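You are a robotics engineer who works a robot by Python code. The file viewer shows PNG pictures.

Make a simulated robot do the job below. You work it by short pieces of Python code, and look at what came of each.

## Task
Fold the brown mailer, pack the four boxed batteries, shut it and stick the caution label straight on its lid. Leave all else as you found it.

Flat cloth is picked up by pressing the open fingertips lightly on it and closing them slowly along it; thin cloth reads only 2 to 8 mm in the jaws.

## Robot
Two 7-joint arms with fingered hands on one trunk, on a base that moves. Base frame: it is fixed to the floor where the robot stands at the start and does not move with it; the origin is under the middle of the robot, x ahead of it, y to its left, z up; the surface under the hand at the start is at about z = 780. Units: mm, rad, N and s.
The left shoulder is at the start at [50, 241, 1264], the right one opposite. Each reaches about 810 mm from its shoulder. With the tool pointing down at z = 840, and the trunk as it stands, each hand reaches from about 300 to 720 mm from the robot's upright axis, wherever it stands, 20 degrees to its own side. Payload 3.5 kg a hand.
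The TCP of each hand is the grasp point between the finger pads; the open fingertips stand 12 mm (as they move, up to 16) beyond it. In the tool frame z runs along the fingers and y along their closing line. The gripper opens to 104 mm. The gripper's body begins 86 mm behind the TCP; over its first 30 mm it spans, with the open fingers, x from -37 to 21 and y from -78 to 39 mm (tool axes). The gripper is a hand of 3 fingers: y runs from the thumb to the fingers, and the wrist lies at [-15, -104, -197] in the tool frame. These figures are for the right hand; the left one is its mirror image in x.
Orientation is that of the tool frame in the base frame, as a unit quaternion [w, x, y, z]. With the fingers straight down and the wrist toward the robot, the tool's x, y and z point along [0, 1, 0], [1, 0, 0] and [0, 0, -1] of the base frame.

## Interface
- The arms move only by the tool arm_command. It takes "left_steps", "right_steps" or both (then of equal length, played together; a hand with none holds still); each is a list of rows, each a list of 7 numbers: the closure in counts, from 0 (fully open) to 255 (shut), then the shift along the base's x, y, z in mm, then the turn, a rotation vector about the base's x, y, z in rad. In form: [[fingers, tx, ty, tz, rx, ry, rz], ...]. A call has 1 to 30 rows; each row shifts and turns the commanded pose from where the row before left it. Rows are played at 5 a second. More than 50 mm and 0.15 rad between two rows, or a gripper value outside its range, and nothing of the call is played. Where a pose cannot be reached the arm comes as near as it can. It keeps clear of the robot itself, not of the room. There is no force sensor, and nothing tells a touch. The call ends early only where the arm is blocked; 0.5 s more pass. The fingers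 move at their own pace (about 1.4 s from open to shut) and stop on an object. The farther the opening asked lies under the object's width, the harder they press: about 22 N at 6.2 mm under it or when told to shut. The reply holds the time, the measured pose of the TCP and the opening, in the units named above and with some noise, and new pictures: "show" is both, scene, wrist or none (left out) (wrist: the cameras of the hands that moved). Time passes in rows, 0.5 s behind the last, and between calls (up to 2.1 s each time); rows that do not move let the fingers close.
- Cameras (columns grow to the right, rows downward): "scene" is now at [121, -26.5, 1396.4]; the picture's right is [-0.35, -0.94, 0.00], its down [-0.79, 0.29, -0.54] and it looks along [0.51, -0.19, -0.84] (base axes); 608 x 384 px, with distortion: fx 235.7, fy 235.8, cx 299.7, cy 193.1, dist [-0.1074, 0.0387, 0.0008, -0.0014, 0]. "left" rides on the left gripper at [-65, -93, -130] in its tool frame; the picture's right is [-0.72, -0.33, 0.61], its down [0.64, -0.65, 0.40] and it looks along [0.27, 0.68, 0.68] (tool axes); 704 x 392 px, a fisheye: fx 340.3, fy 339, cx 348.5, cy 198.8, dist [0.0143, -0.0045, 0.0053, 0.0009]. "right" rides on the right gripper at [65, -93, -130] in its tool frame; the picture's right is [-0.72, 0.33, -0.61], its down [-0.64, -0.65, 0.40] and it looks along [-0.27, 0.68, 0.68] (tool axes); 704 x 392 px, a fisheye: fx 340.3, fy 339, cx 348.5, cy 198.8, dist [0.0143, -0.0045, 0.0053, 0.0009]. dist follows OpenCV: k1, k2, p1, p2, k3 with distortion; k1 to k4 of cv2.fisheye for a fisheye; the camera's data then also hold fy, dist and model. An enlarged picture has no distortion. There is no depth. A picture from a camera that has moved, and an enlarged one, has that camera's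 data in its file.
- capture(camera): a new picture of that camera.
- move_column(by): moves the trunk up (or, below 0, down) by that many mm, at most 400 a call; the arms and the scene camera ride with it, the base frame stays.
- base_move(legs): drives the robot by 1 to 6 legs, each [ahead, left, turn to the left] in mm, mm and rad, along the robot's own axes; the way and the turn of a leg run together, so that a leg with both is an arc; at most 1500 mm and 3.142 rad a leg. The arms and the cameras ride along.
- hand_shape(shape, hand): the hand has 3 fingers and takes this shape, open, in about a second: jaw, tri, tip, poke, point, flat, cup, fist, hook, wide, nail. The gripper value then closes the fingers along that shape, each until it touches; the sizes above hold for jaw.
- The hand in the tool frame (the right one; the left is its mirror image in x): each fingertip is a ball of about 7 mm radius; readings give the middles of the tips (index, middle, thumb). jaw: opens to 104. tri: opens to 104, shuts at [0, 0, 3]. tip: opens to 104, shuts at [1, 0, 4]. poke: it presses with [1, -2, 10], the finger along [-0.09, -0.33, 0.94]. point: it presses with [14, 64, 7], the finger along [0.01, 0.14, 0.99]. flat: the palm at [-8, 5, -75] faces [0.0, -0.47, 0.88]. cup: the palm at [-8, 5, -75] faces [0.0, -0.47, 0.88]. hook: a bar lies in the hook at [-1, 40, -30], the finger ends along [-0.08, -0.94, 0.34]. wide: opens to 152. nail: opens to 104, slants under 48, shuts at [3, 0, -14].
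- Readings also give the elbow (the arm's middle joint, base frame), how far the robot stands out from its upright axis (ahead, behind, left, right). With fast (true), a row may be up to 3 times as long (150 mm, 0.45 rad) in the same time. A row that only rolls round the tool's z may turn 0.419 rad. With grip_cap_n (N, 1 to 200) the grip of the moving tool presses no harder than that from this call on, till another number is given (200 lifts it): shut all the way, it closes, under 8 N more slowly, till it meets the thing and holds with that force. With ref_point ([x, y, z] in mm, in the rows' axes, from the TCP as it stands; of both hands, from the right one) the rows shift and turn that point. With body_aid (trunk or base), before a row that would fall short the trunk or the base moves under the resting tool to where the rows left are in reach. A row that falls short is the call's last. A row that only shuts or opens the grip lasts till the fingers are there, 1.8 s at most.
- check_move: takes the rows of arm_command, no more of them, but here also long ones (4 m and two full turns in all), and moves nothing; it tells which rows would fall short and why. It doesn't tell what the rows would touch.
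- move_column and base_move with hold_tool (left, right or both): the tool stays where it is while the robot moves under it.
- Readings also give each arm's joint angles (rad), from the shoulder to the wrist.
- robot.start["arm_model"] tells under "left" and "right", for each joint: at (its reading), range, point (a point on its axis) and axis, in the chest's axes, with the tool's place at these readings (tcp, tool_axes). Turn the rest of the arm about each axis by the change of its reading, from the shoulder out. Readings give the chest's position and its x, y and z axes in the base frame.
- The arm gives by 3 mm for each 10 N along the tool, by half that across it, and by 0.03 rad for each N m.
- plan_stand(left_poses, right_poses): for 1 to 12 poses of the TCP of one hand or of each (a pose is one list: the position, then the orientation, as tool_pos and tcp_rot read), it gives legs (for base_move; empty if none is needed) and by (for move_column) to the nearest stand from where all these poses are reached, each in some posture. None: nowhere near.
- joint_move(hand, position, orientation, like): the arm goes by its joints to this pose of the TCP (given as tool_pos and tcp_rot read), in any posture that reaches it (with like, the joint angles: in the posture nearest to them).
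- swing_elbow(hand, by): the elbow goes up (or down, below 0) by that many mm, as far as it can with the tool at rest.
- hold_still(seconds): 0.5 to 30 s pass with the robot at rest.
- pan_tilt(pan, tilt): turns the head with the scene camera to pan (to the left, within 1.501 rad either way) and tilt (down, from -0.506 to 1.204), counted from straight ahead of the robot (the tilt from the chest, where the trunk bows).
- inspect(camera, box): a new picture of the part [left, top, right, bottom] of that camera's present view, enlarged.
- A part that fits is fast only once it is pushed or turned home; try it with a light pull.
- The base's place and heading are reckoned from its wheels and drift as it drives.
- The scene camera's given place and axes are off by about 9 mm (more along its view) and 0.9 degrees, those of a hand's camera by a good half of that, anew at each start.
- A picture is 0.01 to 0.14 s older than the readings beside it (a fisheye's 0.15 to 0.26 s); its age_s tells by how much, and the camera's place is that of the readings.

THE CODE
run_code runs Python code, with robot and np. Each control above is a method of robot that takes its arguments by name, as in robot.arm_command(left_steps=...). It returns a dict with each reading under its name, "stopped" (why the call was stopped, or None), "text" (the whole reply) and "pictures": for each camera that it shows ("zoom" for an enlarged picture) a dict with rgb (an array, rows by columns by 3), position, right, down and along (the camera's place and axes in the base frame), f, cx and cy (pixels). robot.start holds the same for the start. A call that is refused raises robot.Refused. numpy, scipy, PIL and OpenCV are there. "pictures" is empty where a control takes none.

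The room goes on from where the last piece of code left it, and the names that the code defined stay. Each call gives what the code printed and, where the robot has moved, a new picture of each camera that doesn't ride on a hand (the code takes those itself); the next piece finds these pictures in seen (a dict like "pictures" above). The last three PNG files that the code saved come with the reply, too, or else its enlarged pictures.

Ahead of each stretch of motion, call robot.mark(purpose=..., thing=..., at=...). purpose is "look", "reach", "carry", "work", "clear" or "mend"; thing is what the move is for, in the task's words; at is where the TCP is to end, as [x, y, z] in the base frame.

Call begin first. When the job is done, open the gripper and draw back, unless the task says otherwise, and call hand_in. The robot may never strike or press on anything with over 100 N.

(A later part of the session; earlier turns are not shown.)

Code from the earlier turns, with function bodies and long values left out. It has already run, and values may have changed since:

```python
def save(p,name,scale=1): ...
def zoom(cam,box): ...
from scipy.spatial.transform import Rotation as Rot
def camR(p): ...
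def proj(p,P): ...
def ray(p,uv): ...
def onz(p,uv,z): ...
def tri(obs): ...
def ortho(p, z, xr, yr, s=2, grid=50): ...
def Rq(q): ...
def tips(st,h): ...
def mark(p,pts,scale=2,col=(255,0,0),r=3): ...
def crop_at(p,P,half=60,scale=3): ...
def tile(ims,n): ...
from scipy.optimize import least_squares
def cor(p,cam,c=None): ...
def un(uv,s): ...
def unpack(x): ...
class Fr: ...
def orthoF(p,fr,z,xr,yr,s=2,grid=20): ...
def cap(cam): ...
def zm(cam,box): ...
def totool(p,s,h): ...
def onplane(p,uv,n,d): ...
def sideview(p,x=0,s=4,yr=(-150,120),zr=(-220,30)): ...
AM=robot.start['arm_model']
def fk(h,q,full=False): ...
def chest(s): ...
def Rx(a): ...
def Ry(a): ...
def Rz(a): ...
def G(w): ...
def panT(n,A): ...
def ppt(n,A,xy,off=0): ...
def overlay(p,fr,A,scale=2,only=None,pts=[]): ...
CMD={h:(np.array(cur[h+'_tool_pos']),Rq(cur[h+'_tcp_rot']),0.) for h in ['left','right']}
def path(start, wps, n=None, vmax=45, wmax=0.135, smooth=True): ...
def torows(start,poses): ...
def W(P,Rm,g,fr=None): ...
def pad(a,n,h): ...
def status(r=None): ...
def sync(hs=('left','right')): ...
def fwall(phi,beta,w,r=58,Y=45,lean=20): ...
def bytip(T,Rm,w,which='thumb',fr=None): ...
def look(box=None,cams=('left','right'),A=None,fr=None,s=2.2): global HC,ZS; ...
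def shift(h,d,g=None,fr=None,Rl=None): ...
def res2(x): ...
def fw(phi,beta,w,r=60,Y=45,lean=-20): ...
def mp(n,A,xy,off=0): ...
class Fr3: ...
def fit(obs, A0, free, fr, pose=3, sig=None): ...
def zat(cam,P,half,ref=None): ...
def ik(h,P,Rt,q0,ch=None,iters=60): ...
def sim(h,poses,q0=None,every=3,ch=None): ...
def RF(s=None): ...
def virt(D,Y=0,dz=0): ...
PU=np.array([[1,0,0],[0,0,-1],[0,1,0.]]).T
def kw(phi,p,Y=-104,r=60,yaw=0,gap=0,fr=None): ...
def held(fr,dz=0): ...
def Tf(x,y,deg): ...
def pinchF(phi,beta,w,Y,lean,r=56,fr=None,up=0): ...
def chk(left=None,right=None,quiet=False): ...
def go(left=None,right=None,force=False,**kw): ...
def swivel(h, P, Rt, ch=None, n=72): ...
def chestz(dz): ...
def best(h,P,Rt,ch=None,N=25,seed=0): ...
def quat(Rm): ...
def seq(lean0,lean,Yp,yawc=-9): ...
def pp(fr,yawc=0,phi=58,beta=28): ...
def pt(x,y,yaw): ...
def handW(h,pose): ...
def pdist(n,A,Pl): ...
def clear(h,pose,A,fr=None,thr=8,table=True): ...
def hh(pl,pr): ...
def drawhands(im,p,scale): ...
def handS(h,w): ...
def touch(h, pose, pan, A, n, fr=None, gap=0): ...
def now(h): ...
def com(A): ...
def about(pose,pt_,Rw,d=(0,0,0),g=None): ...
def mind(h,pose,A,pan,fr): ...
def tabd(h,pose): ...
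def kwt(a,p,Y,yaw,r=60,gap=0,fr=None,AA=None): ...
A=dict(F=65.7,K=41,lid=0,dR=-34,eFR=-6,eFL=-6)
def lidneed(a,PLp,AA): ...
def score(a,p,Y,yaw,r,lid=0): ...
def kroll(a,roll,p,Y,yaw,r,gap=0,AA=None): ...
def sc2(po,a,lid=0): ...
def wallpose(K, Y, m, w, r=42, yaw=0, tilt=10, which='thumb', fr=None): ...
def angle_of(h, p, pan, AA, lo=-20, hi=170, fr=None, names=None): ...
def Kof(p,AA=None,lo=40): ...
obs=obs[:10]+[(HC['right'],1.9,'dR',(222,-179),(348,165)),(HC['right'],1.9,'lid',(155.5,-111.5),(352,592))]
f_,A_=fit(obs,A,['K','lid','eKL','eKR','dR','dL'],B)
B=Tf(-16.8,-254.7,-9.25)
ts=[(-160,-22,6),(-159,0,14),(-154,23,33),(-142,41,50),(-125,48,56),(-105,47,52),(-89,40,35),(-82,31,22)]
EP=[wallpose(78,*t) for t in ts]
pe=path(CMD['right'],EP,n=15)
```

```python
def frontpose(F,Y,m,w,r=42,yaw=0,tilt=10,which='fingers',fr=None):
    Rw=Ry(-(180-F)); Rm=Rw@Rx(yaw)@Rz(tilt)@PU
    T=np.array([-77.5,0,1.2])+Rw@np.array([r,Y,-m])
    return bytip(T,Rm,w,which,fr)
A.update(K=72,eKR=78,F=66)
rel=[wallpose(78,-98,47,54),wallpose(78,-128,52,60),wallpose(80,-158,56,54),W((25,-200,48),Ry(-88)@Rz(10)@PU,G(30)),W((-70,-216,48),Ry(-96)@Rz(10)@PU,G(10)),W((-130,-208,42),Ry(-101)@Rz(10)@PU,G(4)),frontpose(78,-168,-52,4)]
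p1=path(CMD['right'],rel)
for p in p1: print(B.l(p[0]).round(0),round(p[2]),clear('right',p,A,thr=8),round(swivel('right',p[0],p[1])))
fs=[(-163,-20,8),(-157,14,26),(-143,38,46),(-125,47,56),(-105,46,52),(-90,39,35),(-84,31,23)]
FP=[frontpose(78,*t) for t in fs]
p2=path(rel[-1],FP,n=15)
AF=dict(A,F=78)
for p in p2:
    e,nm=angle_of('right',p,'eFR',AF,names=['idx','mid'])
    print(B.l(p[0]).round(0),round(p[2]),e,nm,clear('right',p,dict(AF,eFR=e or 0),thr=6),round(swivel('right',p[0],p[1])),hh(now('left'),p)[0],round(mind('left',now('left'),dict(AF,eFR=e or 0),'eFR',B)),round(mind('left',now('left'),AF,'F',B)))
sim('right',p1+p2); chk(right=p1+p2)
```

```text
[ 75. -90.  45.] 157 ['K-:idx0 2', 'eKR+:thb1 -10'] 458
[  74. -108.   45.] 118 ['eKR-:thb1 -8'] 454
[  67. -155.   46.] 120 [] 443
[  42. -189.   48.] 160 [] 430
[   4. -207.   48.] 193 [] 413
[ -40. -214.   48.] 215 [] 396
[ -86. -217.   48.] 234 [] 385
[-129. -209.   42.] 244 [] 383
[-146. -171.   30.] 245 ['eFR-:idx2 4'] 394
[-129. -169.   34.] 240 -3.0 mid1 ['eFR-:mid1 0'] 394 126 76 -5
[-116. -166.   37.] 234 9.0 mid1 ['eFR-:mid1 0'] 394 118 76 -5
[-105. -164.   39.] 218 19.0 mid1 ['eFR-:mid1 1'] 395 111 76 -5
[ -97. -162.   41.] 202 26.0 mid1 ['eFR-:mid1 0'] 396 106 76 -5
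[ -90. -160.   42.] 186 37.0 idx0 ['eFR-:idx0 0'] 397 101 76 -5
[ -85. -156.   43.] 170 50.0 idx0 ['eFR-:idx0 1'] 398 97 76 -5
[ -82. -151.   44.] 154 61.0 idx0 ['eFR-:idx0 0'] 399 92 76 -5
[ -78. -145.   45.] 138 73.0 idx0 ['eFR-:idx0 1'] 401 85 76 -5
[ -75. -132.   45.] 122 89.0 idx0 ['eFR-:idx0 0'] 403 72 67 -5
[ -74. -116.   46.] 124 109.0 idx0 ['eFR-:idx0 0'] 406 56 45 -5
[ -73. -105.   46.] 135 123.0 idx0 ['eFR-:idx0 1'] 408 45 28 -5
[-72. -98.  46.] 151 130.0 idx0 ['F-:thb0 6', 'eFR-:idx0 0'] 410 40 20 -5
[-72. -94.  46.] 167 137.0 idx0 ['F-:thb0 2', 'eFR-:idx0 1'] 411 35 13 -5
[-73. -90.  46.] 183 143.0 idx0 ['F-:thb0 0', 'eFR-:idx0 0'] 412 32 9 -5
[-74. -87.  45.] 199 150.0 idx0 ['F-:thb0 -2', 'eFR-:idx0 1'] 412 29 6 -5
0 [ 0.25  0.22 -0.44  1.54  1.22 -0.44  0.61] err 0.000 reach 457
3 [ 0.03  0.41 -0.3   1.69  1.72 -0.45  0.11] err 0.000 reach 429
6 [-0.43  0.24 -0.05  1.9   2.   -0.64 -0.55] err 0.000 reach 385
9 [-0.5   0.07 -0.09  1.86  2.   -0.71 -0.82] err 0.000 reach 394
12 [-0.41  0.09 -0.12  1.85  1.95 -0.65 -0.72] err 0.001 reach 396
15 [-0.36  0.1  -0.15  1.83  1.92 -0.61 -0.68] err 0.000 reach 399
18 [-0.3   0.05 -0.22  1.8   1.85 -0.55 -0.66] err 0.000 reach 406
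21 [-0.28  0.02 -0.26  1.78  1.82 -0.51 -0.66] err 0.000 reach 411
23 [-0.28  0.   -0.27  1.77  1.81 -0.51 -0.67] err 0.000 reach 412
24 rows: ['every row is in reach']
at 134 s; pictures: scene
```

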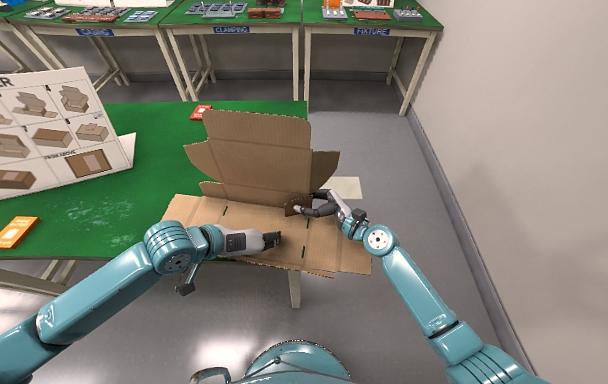

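```python
cur=robot.hold_still(seconds=0.5); status()
look([130,60,430,280],['right'],dict(A,K=90,eKR=145),B)
```

```text
left B [-34.3   9.2  12.9] err [ 0.7 -1.5  5.4] rot [-0.  -0.4  0.2] open 91.4 q [ 0.32  0.68 -0.74  2.09  0.65 -0.88 -0.78]
   tips [[-24.1, -44.4, 7.5], [-10.3, -40.6, 15.2], [-46.2, 61.4, 9.7]]
right B [ 71.9 -85.5  45.2] err [-2.8 -0.6 -0.1] rot [ 0.1 -0.3 -0. ] open 20.2 q [ 0.24  0.21 -0.45  1.54  1.21 -0.43  0.61]
   tips [[85.7, -80.6, 48.0], [84.4, -83.6, 30.9], [50.7, -82.3, 49.3]]
at 135 s; pictures: scene, a.png, b.png
```

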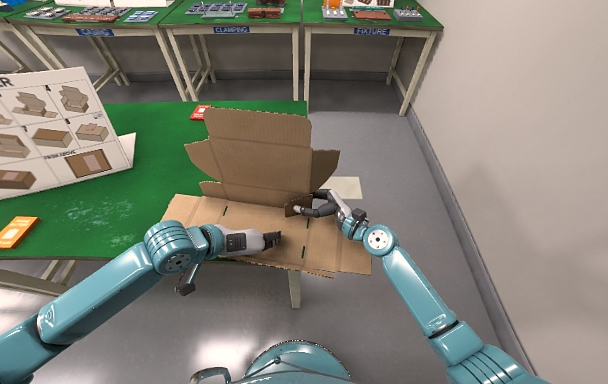

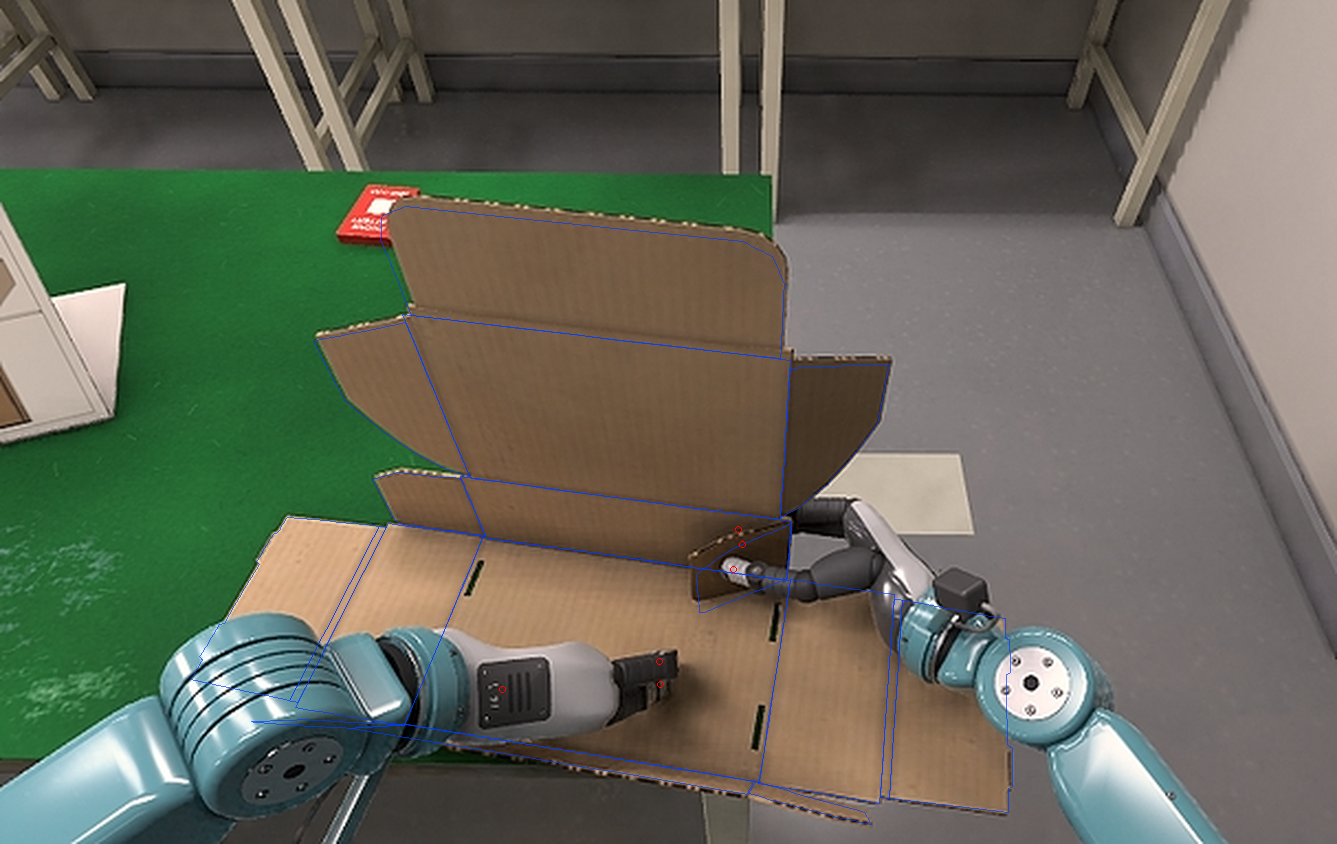

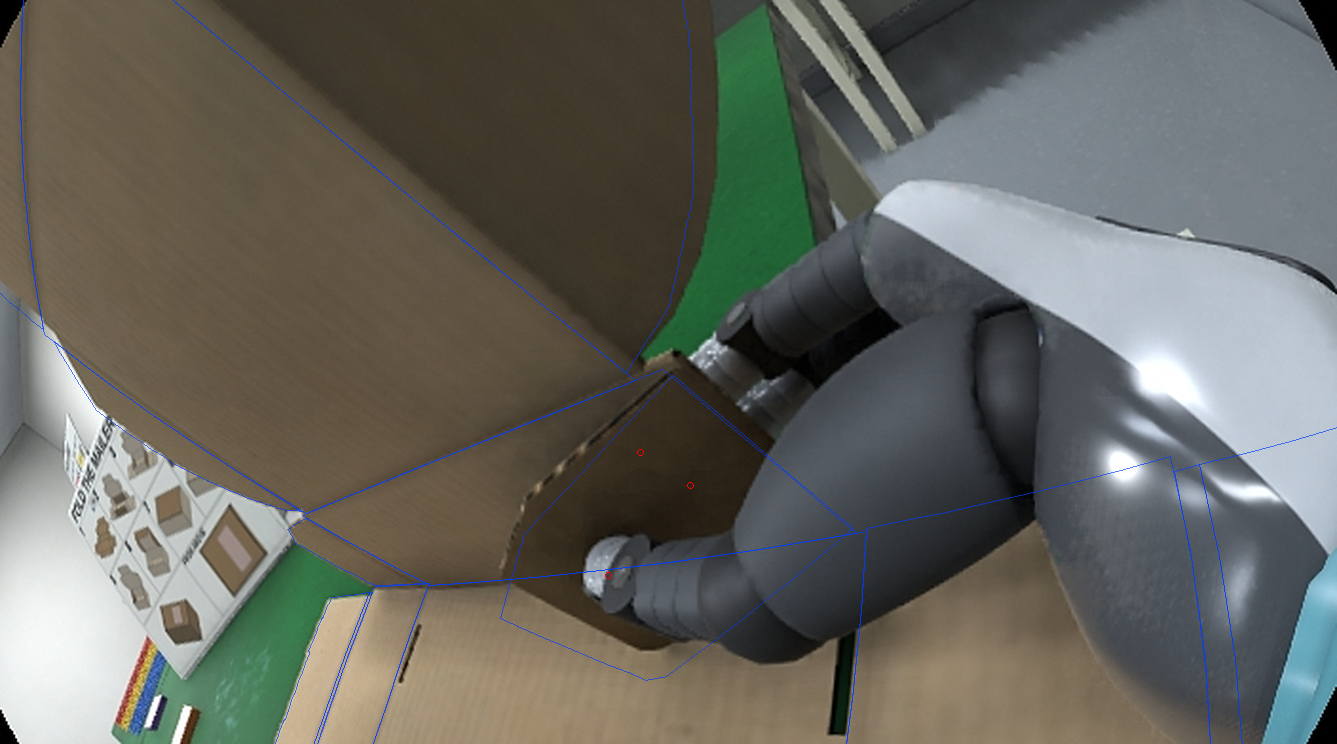

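```python
c=CMD['left']; ti=c[0]+c[1]@np.array([-6,54.5,4]); tt=c[0]+c[1]@np.array([0,-55,2.5]); ax=(tt-ti)/np.linalg.norm(tt-ti)
for dg in [-20,-15,-10,10,15,20]:
    Rw=Rot.from_rotvec(ax*np.radians(dg)).as_matrix(); p=about(c,ti,Rw)
    pp=(p[0]+[0,0,6.2],p[1],p[2])
    print(dg,B.l(p[0]).round(1),(B.R.T@p[1])[:,2].round(2),clear('left',pp,dict(A,F=93,K=93,eFR=150),thr=15),round(swivel('left',p[0],p[1])),ik('left',p[0],p[1],cur['left_joint angles'])[0].round(2))
```

```text
-20 [-36.6  10.4   7.6] [ 0.75  0.15 -0.64] ['base+:idx0 -0', 'F-:thb1 -12', 'eFR+:mid1 5', 'TABLE:idx0 2'] 339 [ 0.09  0.67 -0.71  2.1   0.23 -0.54 -0.83]
-15 [-36.2  10.4   7.6] [ 0.69  0.14 -0.71] ['base+:idx0 -0', 'F+:thb1 -10', 'eFR+:mid2 5', 'TABLE:idx0 2'] 338 [ 0.14  0.68 -0.73  2.11  0.34 -0.63 -0.82]
-10 [-35.8  10.5   7.6] [ 0.63  0.12 -0.77] ['base+:idx0 -0', 'F-:thb2 -11', 'eFR+:idx1 6', 'TABLE:idx0 2'] 338 [ 0.2   0.69 -0.74  2.1   0.45 -0.71 -0.81]
10 [-34.3  10.8   7.3] [ 0.34  0.07 -0.94] ['base+:idx0 0', 'F+:thb3 -10', 'eFR+:idx1 7', 'TABLE:idx0 2'] 363 [ 0.43  0.67 -0.76  2.    0.86 -0.99 -0.79]
15 [-34.   10.9   7.1] [ 0.25  0.05 -0.97] ['base+:idx0 0', 'F+:thb3 -4', 'eFR+:idx1 8', 'TABLE:idx0 2'] 374 [ 0.49  0.65 -0.77  1.95  0.95 -1.04 -0.78]
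20 [-33.7  10.9   6.9] [ 0.17  0.04 -0.98] ['base+:idx0 0', 'F+:thb3 2', 'eFR+:idx1 9', 'TABLE:idx0 2'] 387 [ 0.54  0.64 -0.78  1.89  1.04 -1.1  -0.78]
at 135 s; pictures: none, as the robot has not moved
```

```python
Rw=Rot.from_rotvec(ax*np.radians(24)).as_matrix(); LU=about(c,ti,Rw)
rel=[wallpose(80,-90,42,46),wallpose(78,-108,48,58),wallpose(78,-132,53,60),wallpose(80,-160,56,54)]+rel[3:]
p1=path(CMD['right'],rel,n=11)
pl=path(CMD['left'],[LU],n=9)
robot.mark(purpose='reach',thing='mailer: front right ear',at=rel[-1][0].round().tolist())
go(left=pl,right=p1)
A.update(K=72,eKR=85,F=66,eFR=-6)
look([130,60,430,280],['right'],A,B)
```

```text
left B [-30.1   9.7  12.9] err [ 3.3 -1.3  6.2] rot [-0.4 -0.7 -0.2] open 88.8 q [ 0.57  0.61 -0.75  1.85  1.1  -1.16 -0.78]
   tips [[-22.1, -44.3, 8.4], [-6.4, -40.2, 9.8], [-43.0, 61.7, 10.2]]
right B [-147.  -172.7   30.1] err [-1.  -1.3 -0.1] rot [0.1 0.2 0. ] open 4.6 q [-0.54  0.17 -0.17  1.86  2.18 -0.64 -0.97]
   tips [[-139.7, -167.9, 37.2], [-136.3, -170.5, 19.7], [-156.7, -170.4, 28.0]]
at 138 s; pictures: scene, a.png, b.png
```

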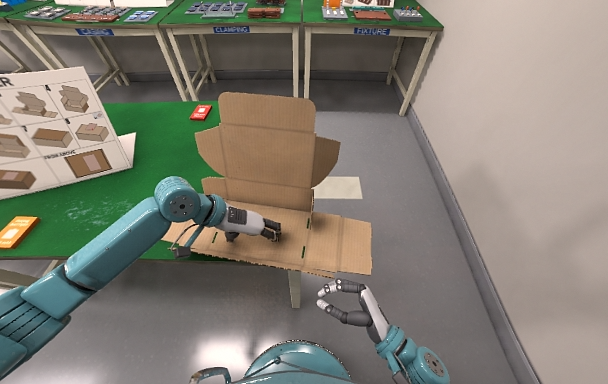

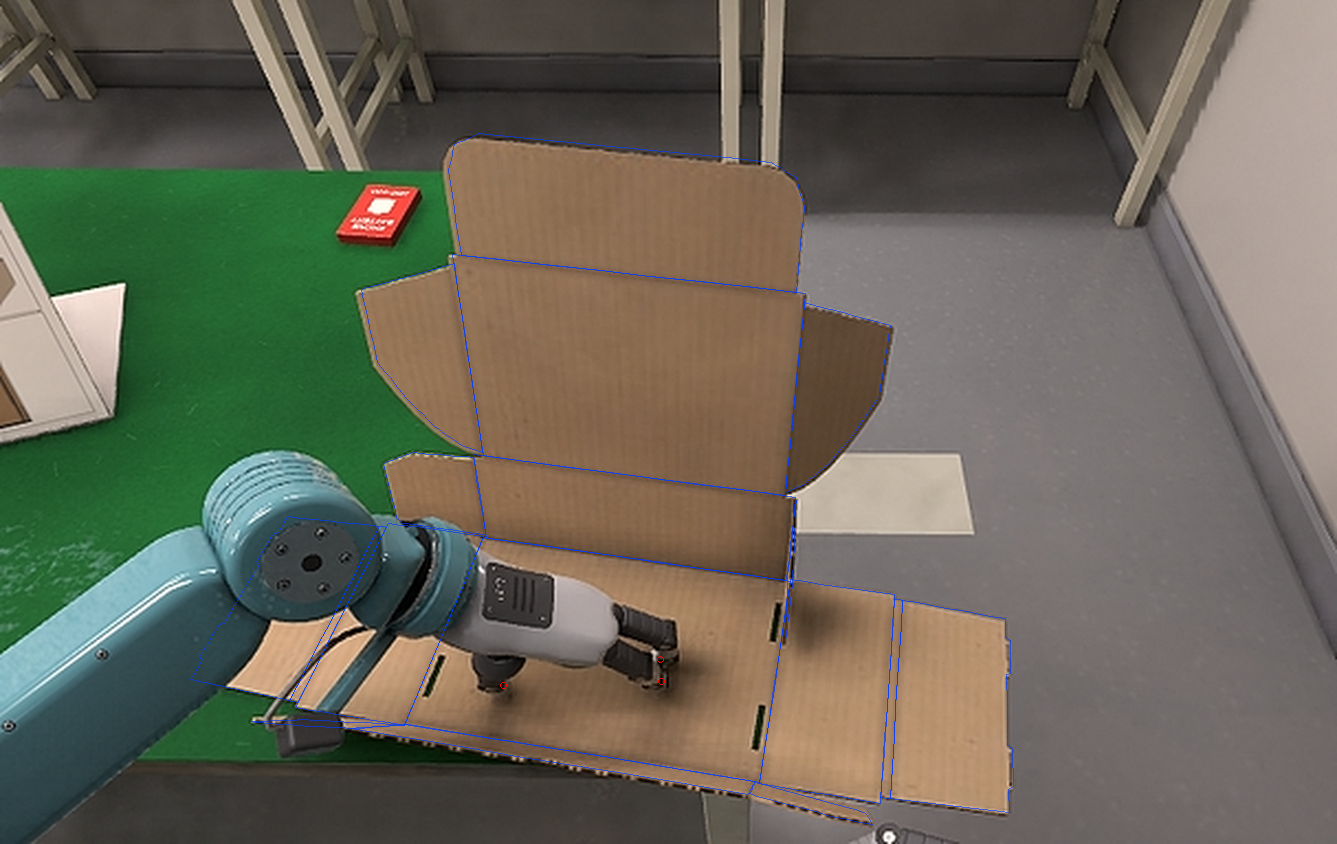

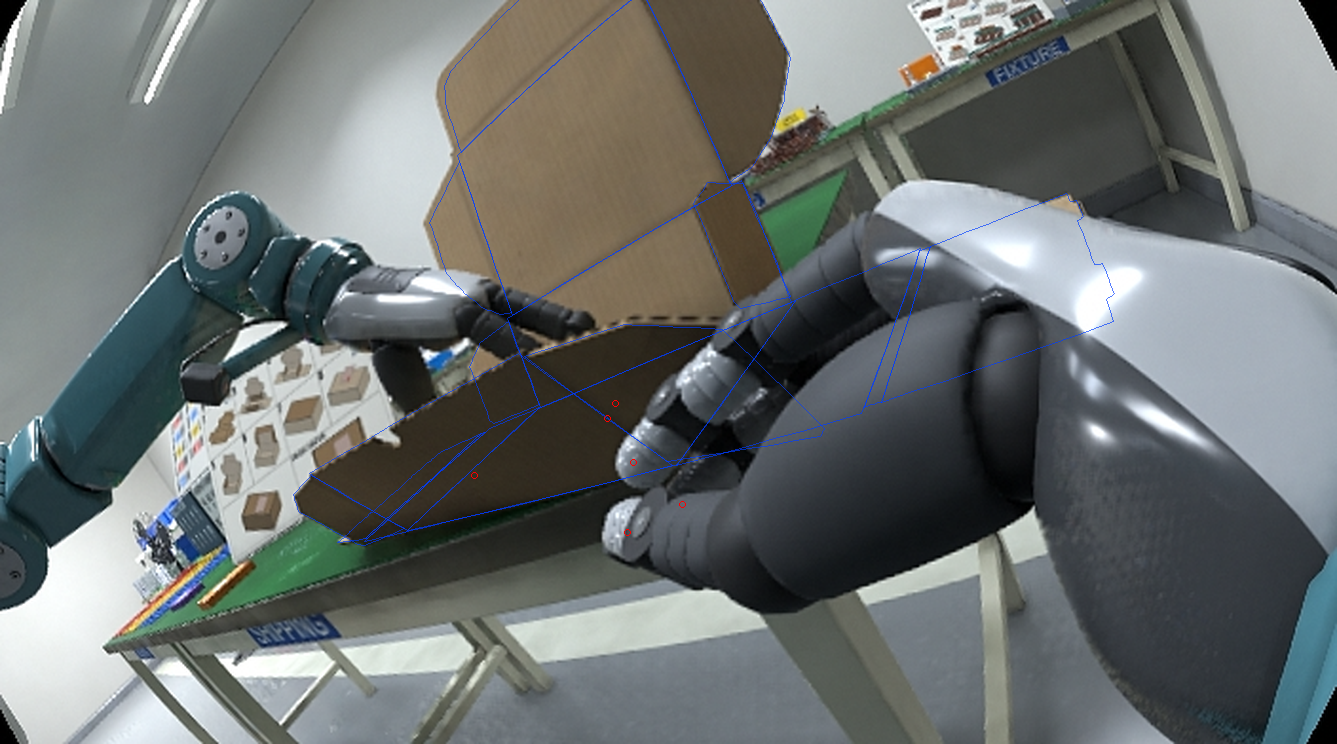

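```python
fs=[(-163,-20,8),(-157,14,26),(-143,38,46),(-125,47,57),(-105,46,54),(-90,39,33),(-84,31,21)]
FP=[frontpose(78,*t) for t in fs]
p2=path(CMD['right'],FP,n=15)
robot.mark(purpose='work',thing='mailer: fold the front right ear in',at=p2[-1][0].round().tolist())
go(right=p2+[p2[-1]]*3)
A.update(F=80,eFR=150)
look([130,90,430,310],['right'],A,B)
```

```text
left B [-30.4   9.9  12.9] err [ 3.  -1.1  6.2] rot [-0.4 -0.6 -0.2] open 89.3 q [ 0.57  0.61 -0.76  1.85  1.1  -1.16 -0.78]
   tips [[-22.4, -44.1, 8.4], [-6.0, -41.4, 10.6], [-43.1, 61.4, 10.4]]
right B [-75.3 -87.7  45.9] err [-2.2 -0.2  0.2] rot [0.1 0.2 0. ] open 28.7 q [-0.23  0.14 -0.4   1.78  2.05 -0.36 -0.79]
   tips [[-59.1, -83.5, 54.4], [-51.7, -86.2, 39.2], [-91.2, -85.9, 41.8]]
at 143 s; pictures: scene, a.png, b.png
```

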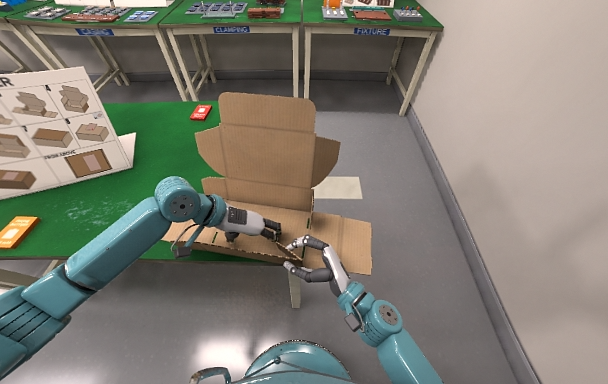

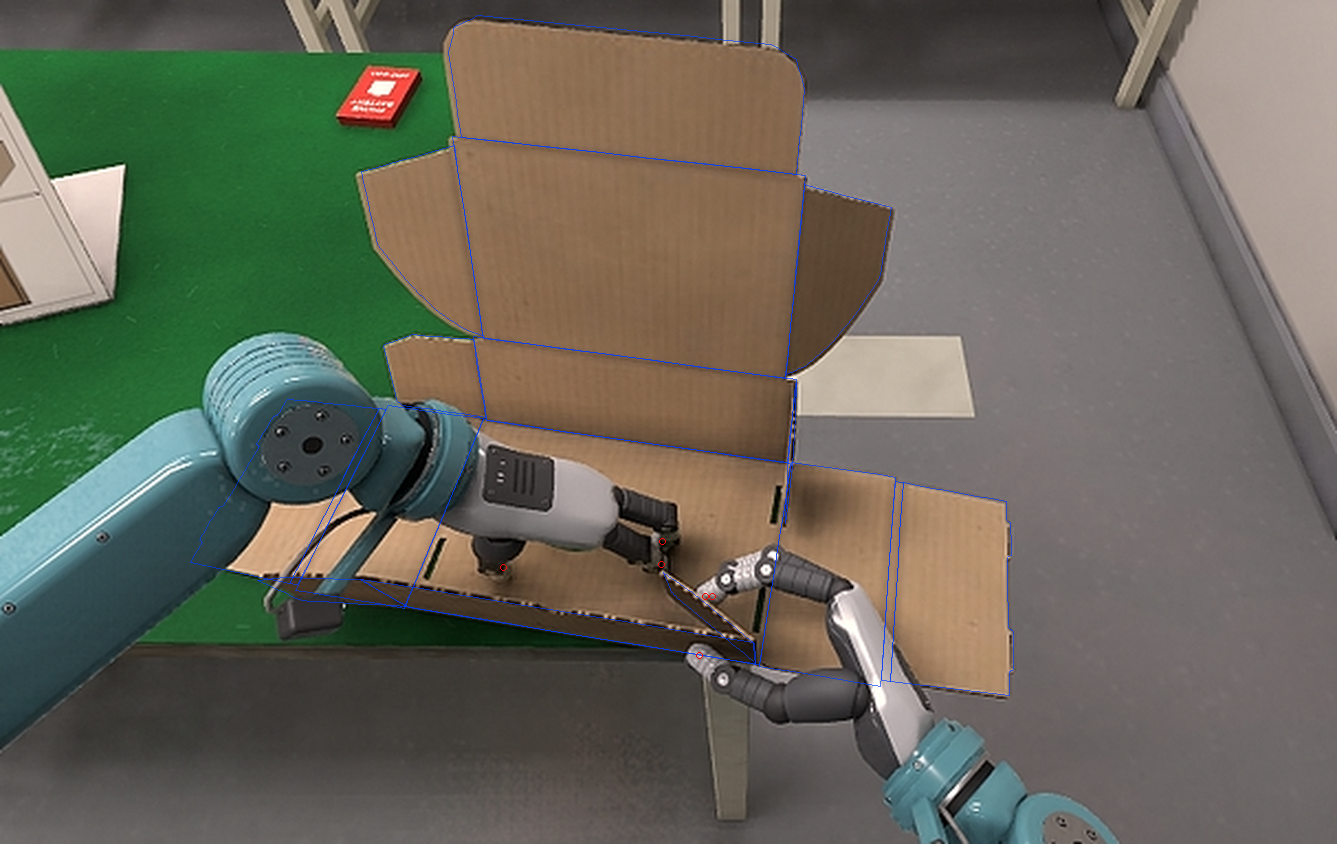

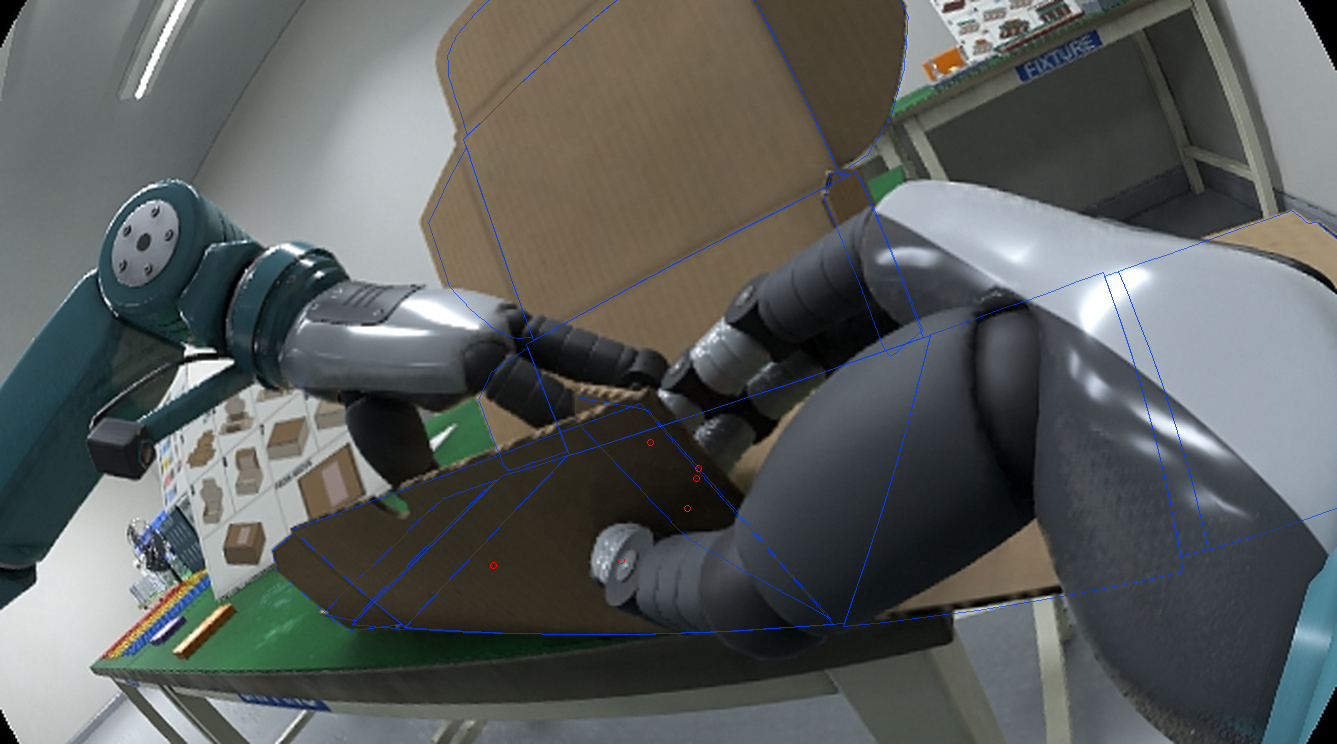

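```python
def shaft(h,pose,which,n=40):
    C,Rr,N=handW(h,pose); k=[i for i,m in enumerate(N) if m[:3]==which]; t=np.linspace(0,len(k)-1,n*2)
    return np.stack([np.interp(t,range(len(k)),C[k][:,i]) for i in range(3)],1),np.interp(t,range(len(k)),Rr[k])
def earcontact(h,pose,which,pan,AA,fr=None):
    fr=fr or B; C,Rr=shaft(h,pose,which); Pl=fr.l(C); d,dz=pdist(pan,AA,Pl); k=np.argmin(d-Rr)
    T=panT(pan,AA); q=(Pl[k]-T[:3,3])@T[:3,:3]
    return (d-Rr)[k],abs(q[1])-118.8,abs(q[0])-77.5,((C[k]-pose[0])@pose[1])[2]
def roofpose(h,x,tilt=5,fr=None):
    X,Y,z,roll,w=x
    Rm=Ry(-roll)@Rz(tilt)@PU
    if h=='left': M=np.diag([1,-1,1.]); Rm=M@Rm@np.diag([-1,1,1.]); Y=-Y
    return W((X,Y,z),Rm,255*(1-w/104.),fr)
def roof(h,F,K,e,s=54,zt=-18,tilt=5,fr=None,x0=None):
    sd='R' if h=='right' else 'L'; AA=dict(A,F=F,K=K,**{'eF'+sd:e,'eK'+sd:e})
    # centres wanted: over the chamfer at s
    r=71.5-(s-47)*0.52; out=[]
    for pan,sg,rad in [('eF'+sd,-1,10.),('eK'+sd,1,8.2)]:
        out.append(ppt(pan,AA,(sg*(77.5+r+(rad+1)*0.887),(-1 if h=='right' else 1)*(118.8+s+(rad+1)*0.46))))
    def rs(x):
        p=roofpose(h,x,tilt,fr); o=[]
        for which,tg in zip(['thb','mid'],out):
            C,Rr=shaft(h,p,which); zz=((C-p[0])@p[1])[:,2]; c=np.array([np.interp(-zt,-zz,C[:,i]) for i in range(3)])
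            o+=list(((fr or B).l(c)-tg)*[1,.3,1])
        return o
    so=least_squares(rs,x0 if x0 is not None else [0,-100,85,98,60],bounds=([-50,-200,40,70,0],[50,0,120,120,104]),diff_step=1e-3)
    p=roofpose(h,so.x,tilt,fr)
    return so.x,p,[np.round(earcontact(h,p,w_,pn,AA,fr),1).tolist() for w_,pn in [('thb','eF'+sd),('mid','eK'+sd)]],AA
for F,K,e in [(70,72,82),(74,75,92),(80,80,102),(86,86,108),(92,92,112)]:
    x,p,c_,AA=roof('right',F,K,e); print(F,K,e,x.round(1),c_,clear('right',p,AA,thr=6),hh(now('left'),p),round(swivel('right',p[0],p[1])))
```

```text
70 72 82 [  -3.4 -108.4   97.7   96.5   80.4] [[-0.3, 58.6, 77.6, -16.7], [0.1, 58.2, 76.0, -17.2]] ['eFR+:thb1 -0', 'eKR-:mid1 0'] (66, 'idx2', 'thb0') 401
74 75 92 [ -3.  -98.2  95.8  97.7  60.7] [[-0.3, 59.1, 77.6, -17.9], [0.1, 58.2, 76.0, -17.8]] ['eFR+:thb1 0', 'eKR-:mid1 0'] (55, 'idx2', 'thb0') 407
80 80 102 [ -2.7 -88.1  91.6 100.   36.7] [[-0.4, 58.4, 77.8, -20.6], [-0.1, 57.5, 76.2, -19.2]] ['eFR+:thb1 1', 'eKR-:mid1 -0'] (44, 'idx2', 'thb0') 417
86 86 108 [ -3.3 -82.1  86.2 102.7  12.2] [[-0.9, 57.3, 77.8, -21.6], [-0.5, 55.3, 76.6, -21.3]] ['eFR-:thb1 -0', 'eKR-:mid1 -0'] (36, 'mid2', 'thb0') 427
92 92 112 [ -3.6 -78.3  80.4 104.5   0. ] [[-3.1, 51.9, 77.7, -24.8], [-3.2, 49.3, 76.6, -23.7]] ['eFR-:thb1 -3', 'eKR-:mid1 -3'] (30, 'mid2', 'mid0') 435
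at 143 s; pictures: none, as the robot has not moved
```

```python
RP=[]
for F,K,e,zt in [(70,72,82,-20),(74,75,92,-19),(80,80,102,-16),(86,86,108,-13),(92,92,112,-11)]:
    x,p,c_,AA=roof('right',F,K,e,s=50,zt=zt); RP.append((x,p,AA)); print(F,K,e,x.round(1),c_,clear('right',p,AA,thr=6),hh(now('left'),p),round(swivel('right',p[0],p[1])))
x0=RP[0][0]
A.update(F=70,K=72,eFR=80,eKR=84)
tr=[frontpose(78,-94,43,46),frontpose(78,-118,49,58),frontpose(78,-148,52,64),roofpose('right',(-58,-166,80,99,72),7),roofpose('right',(-22,-152,108,97,84),5),roofpose('right',(x0[0],x0[1]-4,x0[2]+9,x0[3],x0[4]),5)]
p3=path(CMD['right'],tr,n=10)
for p in p3: print(B.l(p[0]).round(0),round(p[2]),clear('right',p,A,thr=8),round(swivel('right',p[0],p[1])))
sim('right',p3+[r[1] for r in RP]);chk(right=p3+[r[1] for r in RP])
```

```text
70 72 82 [  -3.2 -105.9   98.3   96.1   95.5] [[-0.4, 54.5, 79.7, -18.8], [0.0, 54.2, 78.1, -19.4]] ['eFR+:thb1 -0', 'eKR-:mid1 0'] (65, 'idx2', 'thb0') 401
74 75 92 [ -2.8 -97.4  96.7  97.1  75.2] [[-0.3, 55.0, 79.6, -18.3], [0.0, 54.2, 78.1, -19.0]] ['eFR+:thb1 0', 'eKR-:mid1 0'] (54, 'idx2', 'thb0') 406
80 80 102 [ -2.1 -90.9  93.2  98.7  51.6] [[-0.2, 54.8, 79.8, -17.6], [0.1, 53.4, 78.2, -17.6]] ['eFR+:thb1 -0', 'eKR-:mid1 0'] (47, 'idx2', 'thb0') 413
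86 86 108 [ -2.3 -88.4  88.6 100.7  31.1] [[-0.6, 53.8, 79.8, -15.3], [-0.1, 51.8, 78.5, -16.3]] ['eFR-:thb1 -1', 'eKR-:mid1 0'] (44, 'idx2', 'thb0') 420
92 92 112 [ -2.6 -86.8  83.2 103.8  12.6] [[-1.4, 51.1, 79.6, -16.5], [-0.4, 50.3, 78.6, -15.1]] ['eFR-:thb1 -1', 'eKR-:mid1 0'] (39, 'mid2', 'thb0') 430
[-73. -89.  46.] 178 ['F-:thb0 -5', 'eFR-:idx2 -7'] 412
[-74. -94.  46.] 153 ['F-:thb0 1', 'eFR-:mid2 -8'] 411
[ -74. -107.   46.] 127 ['F-:thb0 6', 'eFR+:idx1 -9'] 408
[ -74. -133.   46.] 107 ['eFR-:idx0 -8'] 403
[ -72. -155.   47.] 95 [] 400
[ -61. -166.   73.] 82 [] 383
[ -48. -162.   93.] 68 [] 373
[ -26. -153.  107.] 52 [] 374
[ -11. -139.  108.] 36 [] 383
[  -3. -110.  107.] 21 [] 392
0 [-0.23  0.14 -0.4   1.77  2.05 -0.37 -0.8 ] err 0.000 reach 412
3 [-0.28  0.21 -0.31  1.82  2.1  -0.44 -0.79] err 0.000 reach 403
6 [-0.22  0.41 -0.34  1.95  2.13 -0.32 -0.52] err 0.000 reach 373
9 [ 0.06  0.44 -0.59  1.86  2.07 -0.11 -0.32] err 0.000 reach 392
12 [ 0.02  0.29 -0.51  1.77  2.04 -0.23 -0.46] err 0.000 reach 413
14 [-0.02  0.15 -0.38  1.68  2.06 -0.4  -0.66] err 0.000 reach 430
15 rows: ['every row is in reach']
at 143 s; pictures: scene
```

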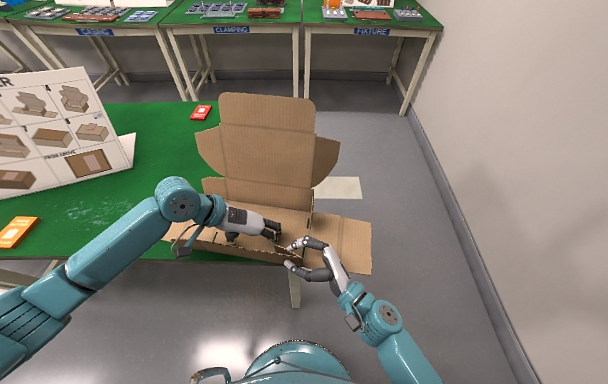

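```python
print(np.round(AM['right']['range'],2).tolist())
for yw in [-10,0,10]:
    for tl in [5,0,-4]:
        ps=[]
        for p in p3[4:]+[r[1] for r in RP]:
            ps.append((p[0],B.R@Rz(yw)@Rx(5-tl)@B.R.T@p[1],p[2]))
        q=np.array(cur['right_joint angles']); qs=[]
        for p in p3[:4]+ps:
            q,e=ik('right',p[0],p[1],q); qs.append(q)
        qs=np.array(qs); k=np.argmax(qs[:,5]); print(yw,tl,qs[k].round(2),qs[-1].round(2),clear('right',ps[-1],RP[-1][2],thr=6))
```

```text
[[-1.15, 2.97], [-0.4, 2.57], [-2.57, 2.57], [0.03, 2.51], [-2.86, 2.86], [-2.01, 2.01], [-3.0, 3.0]]
-10 5 [-0.05  0.34 -0.56  1.92  2.12  0.04 -0.51] [-0.14 -0.   -0.31  1.73  2.03 -0.33 -0.79] ['eFR-:thb1 -2', 'eKR-:mid1 2']
-10 0 [-0.13  0.17 -0.4   1.85  2.15 -0.18 -0.61] [-0.14 -0.08 -0.24  1.65  2.15 -0.46 -0.92] ['eFR-:thb1 -4', 'eKR-:mid1 1']
-10 -4 [-0.15  0.07 -0.32  1.79  2.2  -0.32 -0.69] [-0.13 -0.12 -0.2   1.59  2.22 -0.56 -0.98] ['eFR-:thb1 -5', 'eKR-:mid1 0']
0 5 [ 0.06  0.44 -0.59  1.86  2.07 -0.11 -0.32] [-0.02  0.15 -0.38  1.68  2.06 -0.4  -0.66] ['eFR-:thb1 -1', 'eKR-:mid1 0']
0 0 [-0.02  0.3  -0.45  1.8   2.14 -0.29 -0.45] [-0.03  0.07 -0.31  1.6   2.16 -0.53 -0.76] ['eFR-:thb1 -2', 'eKR-:mid1 -1', 'iR+:wristE 3']
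0 -4 [-0.23  0.14 -0.4   1.77  2.05 -0.37 -0.8 ] [-0.03  0.02 -0.27  1.54  2.22 -0.62 -0.82] ['eFR-:thb1 -3', 'eKR-:mid1 -3', 'iR+:wristE -7']
10 5 [ 0.14  0.46 -0.56  1.78  2.06 -0.34 -0.25] [ 0.11  0.24 -0.44  1.6   2.11 -0.54 -0.58] ['eFR-:thb1 1', 'eKR+:mid1 -2']
10 0 [-0.23  0.14 -0.4   1.77  2.05 -0.37 -0.8 ] [ 0.09  0.17 -0.38  1.52  2.19 -0.64 -0.66] ['eFR-:thb1 -0', 'eKR-:mid1 -3', 'iR+:wristE -6']
10 -4 [-0.23  0.14 -0.4   1.77  2.05 -0.37 -0.8 ] [ 0.09  0.12 -0.34  1.46  2.24 -0.72 -0.71] ['eFR-:thb1 -1', 'eKR-:mid1 -5', 'iR+:wristE -20']
at 143 s; pictures: none, as the robot has not moved
```

```python
RYAW=7
def roofpose(h,x,tilt=5,fr=None):
    X,Y,z,roll,w=x
    Rm=Rz(RYAW)@Ry(-roll)@Rz(tilt)@PU
    if h=='left': M=np.diag([1,-1,1.]); Rm=M@Rm@np.diag([-1,1,1.]); Y=-Y
    return W((X,Y,z),Rm,255*(1-w/104.),fr)
RP=[]
for F,K,e,zt in [(70,72,82,-24),(74,75,92,-22),(80,80,102,-18),(86,86,108,-14),(92,92,112,-12)]:
    x,p,c_,AA=roof('right',F,K,e,s=50,zt=zt,tilt=4); RP.append((x,p,AA)); print(F,K,e,x.round(1),c_,clear('right',p,AA,thr=6),hh(now('left'),p),round(swivel('right',p[0],p[1])))
x0=RP[0][0]
tr=[frontpose(78,-94,43,46),frontpose(78,-118,49,58),frontpose(78,-148,52,64),roofpose('right',(-58,-166,80,99,74),6),roofpose('right',(-22,-152,108,97,88),4),roofpose('right',(x0[0],x0[1]-3,x0[2]+9,x0[3],x0[4]),4)]
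p3=path(CMD['right'],tr,n=11)
for p in p3: print(B.l(p[0]).round(0),round(p[2]),clear('right',p,A,thr=8))
sim('right',p3+[r[1] for r in RP],every=2)
robot.mark(purpose='reach',thing='mailer: top edges of the two right ears',at=p3[-1][0].round().tolist())
go(right=p3,grip_cap_n=200)
look([130,90,430,310],['right'],A,B)
```

```text
70 72 82 [  -6.3 -102.4   98.5   96.2   98.9] [[-1.2, 52.0, 79.9, -16.1], [-0.7, 54.5, 77.9, -30.3]] ['eFR+:thb1 -1', 'eKR+:mid1 -1'] (69, 'idx2', 'thb0') 414
74 75 92 [ -5.7 -94.9  96.9  97.2  76.4] [[-0.9, 53.8, 79.6, -16.6], [-0.7, 53.3, 78.3, -28.6]] ['eFR+:thb1 -1', 'eKR-:mid1 -1'] (58, 'idx2', 'thb0') 419
80 80 102 [ -4.6 -89.5  93.3  98.8  51.4] [[-0.4, 54.6, 79.5, -14.8], [-0.9, 51.4, 78.7, -25.1]] ['eFR-:thb1 -0', 'eKR-:mid1 -1'] (49, 'idx2', 'thb0') 426
86 86 108 [ -4.1 -87.9  88.7 100.7  30.3] [[-0.1, 53.9, 79.7, -14.2], [-1.3, 49.2, 78.9, -21.8]] ['eFR-:thb1 -0', 'eKR+:mid1 -1'] (45, 'mid2', 'mid0') 433
92 92 112 [ -4.2 -86.3  83.4 103.9  11.2] [[-0.6, 52.1, 79.5, -14.8], [-1.6, 48.6, 78.8, -18.7]] ['eFR-:thb1 -1', 'eKR-:mid1 -1'] (38, 'mid2', 'mid0') 443
[-73. -89.  46.] 179 ['F-:thb0 -5', 'eFR-:idx2 -7']
[-73. -94.  46.] 155 ['F-:thb0 0', 'eFR-:mid2 -9']
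[ -74. -105.   46.] 130 ['F-:thb0 5', 'eFR+:idx1 -7']
[ -74. -129.   46.] 109 ['eFR-:idx0 -8']
[ -73. -153.   46.] 97 []
[ -66. -163.   59.] 86 []
[ -58. -166.   79.] 74 []
[ -43. -160.   97.] 57 []
[ -22. -152.  108.] 39 []
[ -11. -135.  108.] 26 []
[  -6. -105.  108.] 12 ['eFR+:thb1 8']
0 [-0.23  0.14 -0.4   1.77  2.05 -0.37 -0.8 ] err 0.000 reach 412
2 [-0.25  0.17 -0.37  1.79  2.07 -0.39 -0.79] err 0.000 reach 408
4 [-0.3   0.25 -0.27  1.82  2.13 -0.47 -0.78] err 0.000 reach 401
6 [-0.19  0.42 -0.32  1.86  2.17 -0.5  -0.55] err 0.000 reach 393
8 [-0.04  0.48 -0.41  1.87  2.14 -0.4  -0.36] err 0.000 reach 392
10 [ 0.1   0.43 -0.56  1.8   2.07 -0.29 -0.29] err 0.000 reach 406
12 [ 0.09  0.36 -0.53  1.74  2.07 -0.34 -0.36] err 0.001 reach 419
14 [ 0.08  0.27 -0.46  1.66  2.09 -0.44 -0.51] err 0.000 reach 433
15 [ 0.06  0.21 -0.41  1.61  2.12 -0.51 -0.62] err 0.000 reach 443
left B [-30.8   9.4  12.8] err [ 2.6 -1.6  6.1] rot [-0.5 -0.9 -0.5] open 90.0 q [ 0.57  0.61 -0.76  1.85  1.1  -1.16 -0.78]
   tips [[-23.4, -43.3, 8.5], [-6.6, -42.0, 10.8], [-42.6, 61.4, 9.7]]
right B [  -6.1 -107.   106.2] err [ 0.3 -1.6 -1.3] rot [-0.2 -0.3  0.1] open 96.3 q [ 0.09  0.42 -0.54  1.8   2.05 -0.31 -0.28]
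   tips [[45.5, -96.2, 117.7], [49.2, -96.6, 101.5], [-61.4, -110.2, 99.5]]
at 146 s; pictures: scene, a.png, b.png
```

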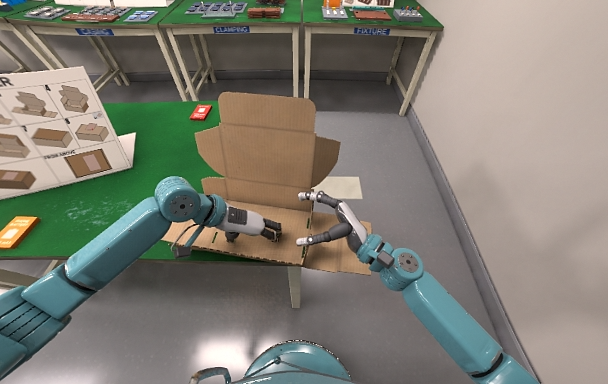

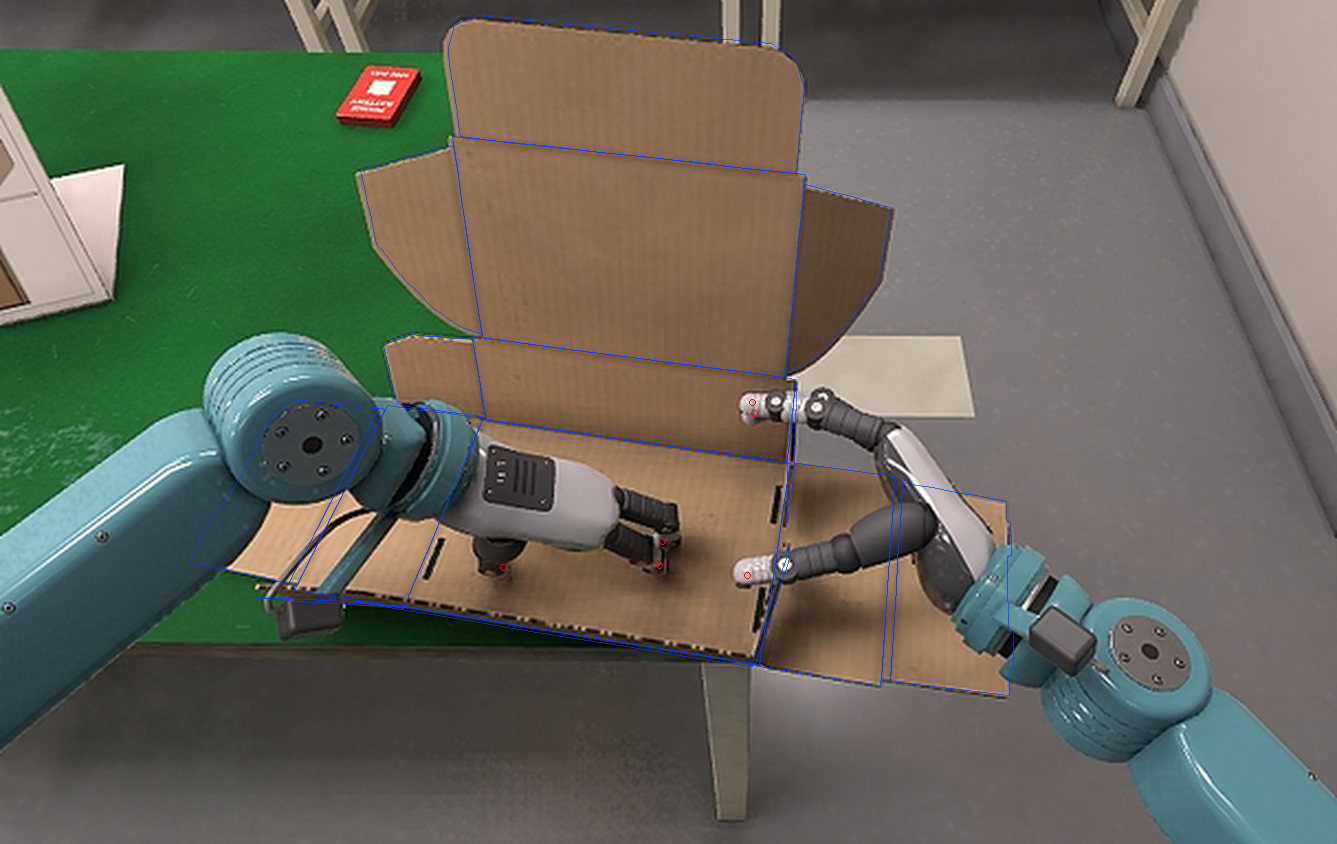

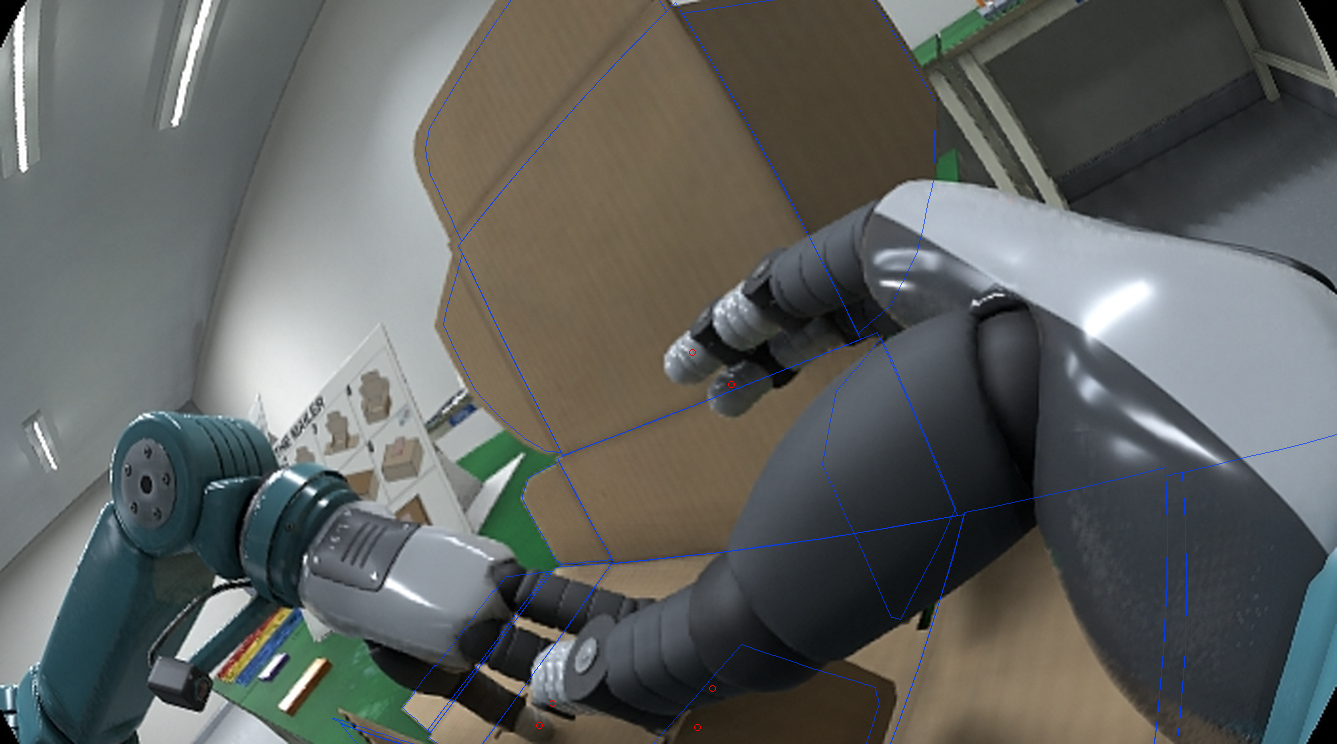

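```python
RP=[]
for F,K,e,zt in [(73.5,73,83,-24),(76,76,92,-22),(81,81,102,-18),(86,86,108,-14),(92,92,112,-12)]:
    x,p,c_,AA=roof('right',F,K,e,s=50,zt=zt,tilt=4); x[2]+=0.8; p=roofpose('right',x,4); RP.append((x,p,AA)); print(x.round(1))
p4=path(CMD['right'],[RP[0][1]],n=2)+path(RP[0][1],[r[1] for r in RP[1:]],n=11)
robot.mark(purpose='work',thing='mailer: press the right ears down so both walls stand upright',at=p4[-1][0].round().tolist())
go(right=p4+[p4[-1]])
A.update(F=91,K=91,eFR=110,eKR=110)
look([130,90,430,310],['right','left'],A,B)
```

```text
[  -4.7 -101.5   98.2   97.4   85.3]
[ -5.2 -94.9  96.8  98.   67.9]
[ -4.7 -89.5  93.4  99.2  46.4]
[ -4.1 -87.9  89.5 100.7  30.3]
[ -4.2 -86.3  84.2 103.9  11.2]
left B [-30.9   9.   12.8] err [ 2.5 -2.   6.1] rot [-0.4 -0.7 -0.3] open 91.3 q [ 0.57  0.61 -0.76  1.85  1.1  -1.16 -0.78]
   tips [[-23.0, -43.6, 7.5], [-6.6, -42.3, 10.5], [-44.9, 61.5, 10.0]]
right B [ -5.4 -88.2  85.4] err [-1.3 -1.9  1.2] rot [-0.3 -0.4  0.3] open 11.8 q [ 0.06  0.22 -0.41  1.63  2.11 -0.51 -0.62]
   tips [[-1.7, -85.1, 92.9], [4.3, -85.9, 77.4], [-8.5, -89.0, 85.5]]
at 149 s; pictures: scene, a.png, b.png, c.png
```

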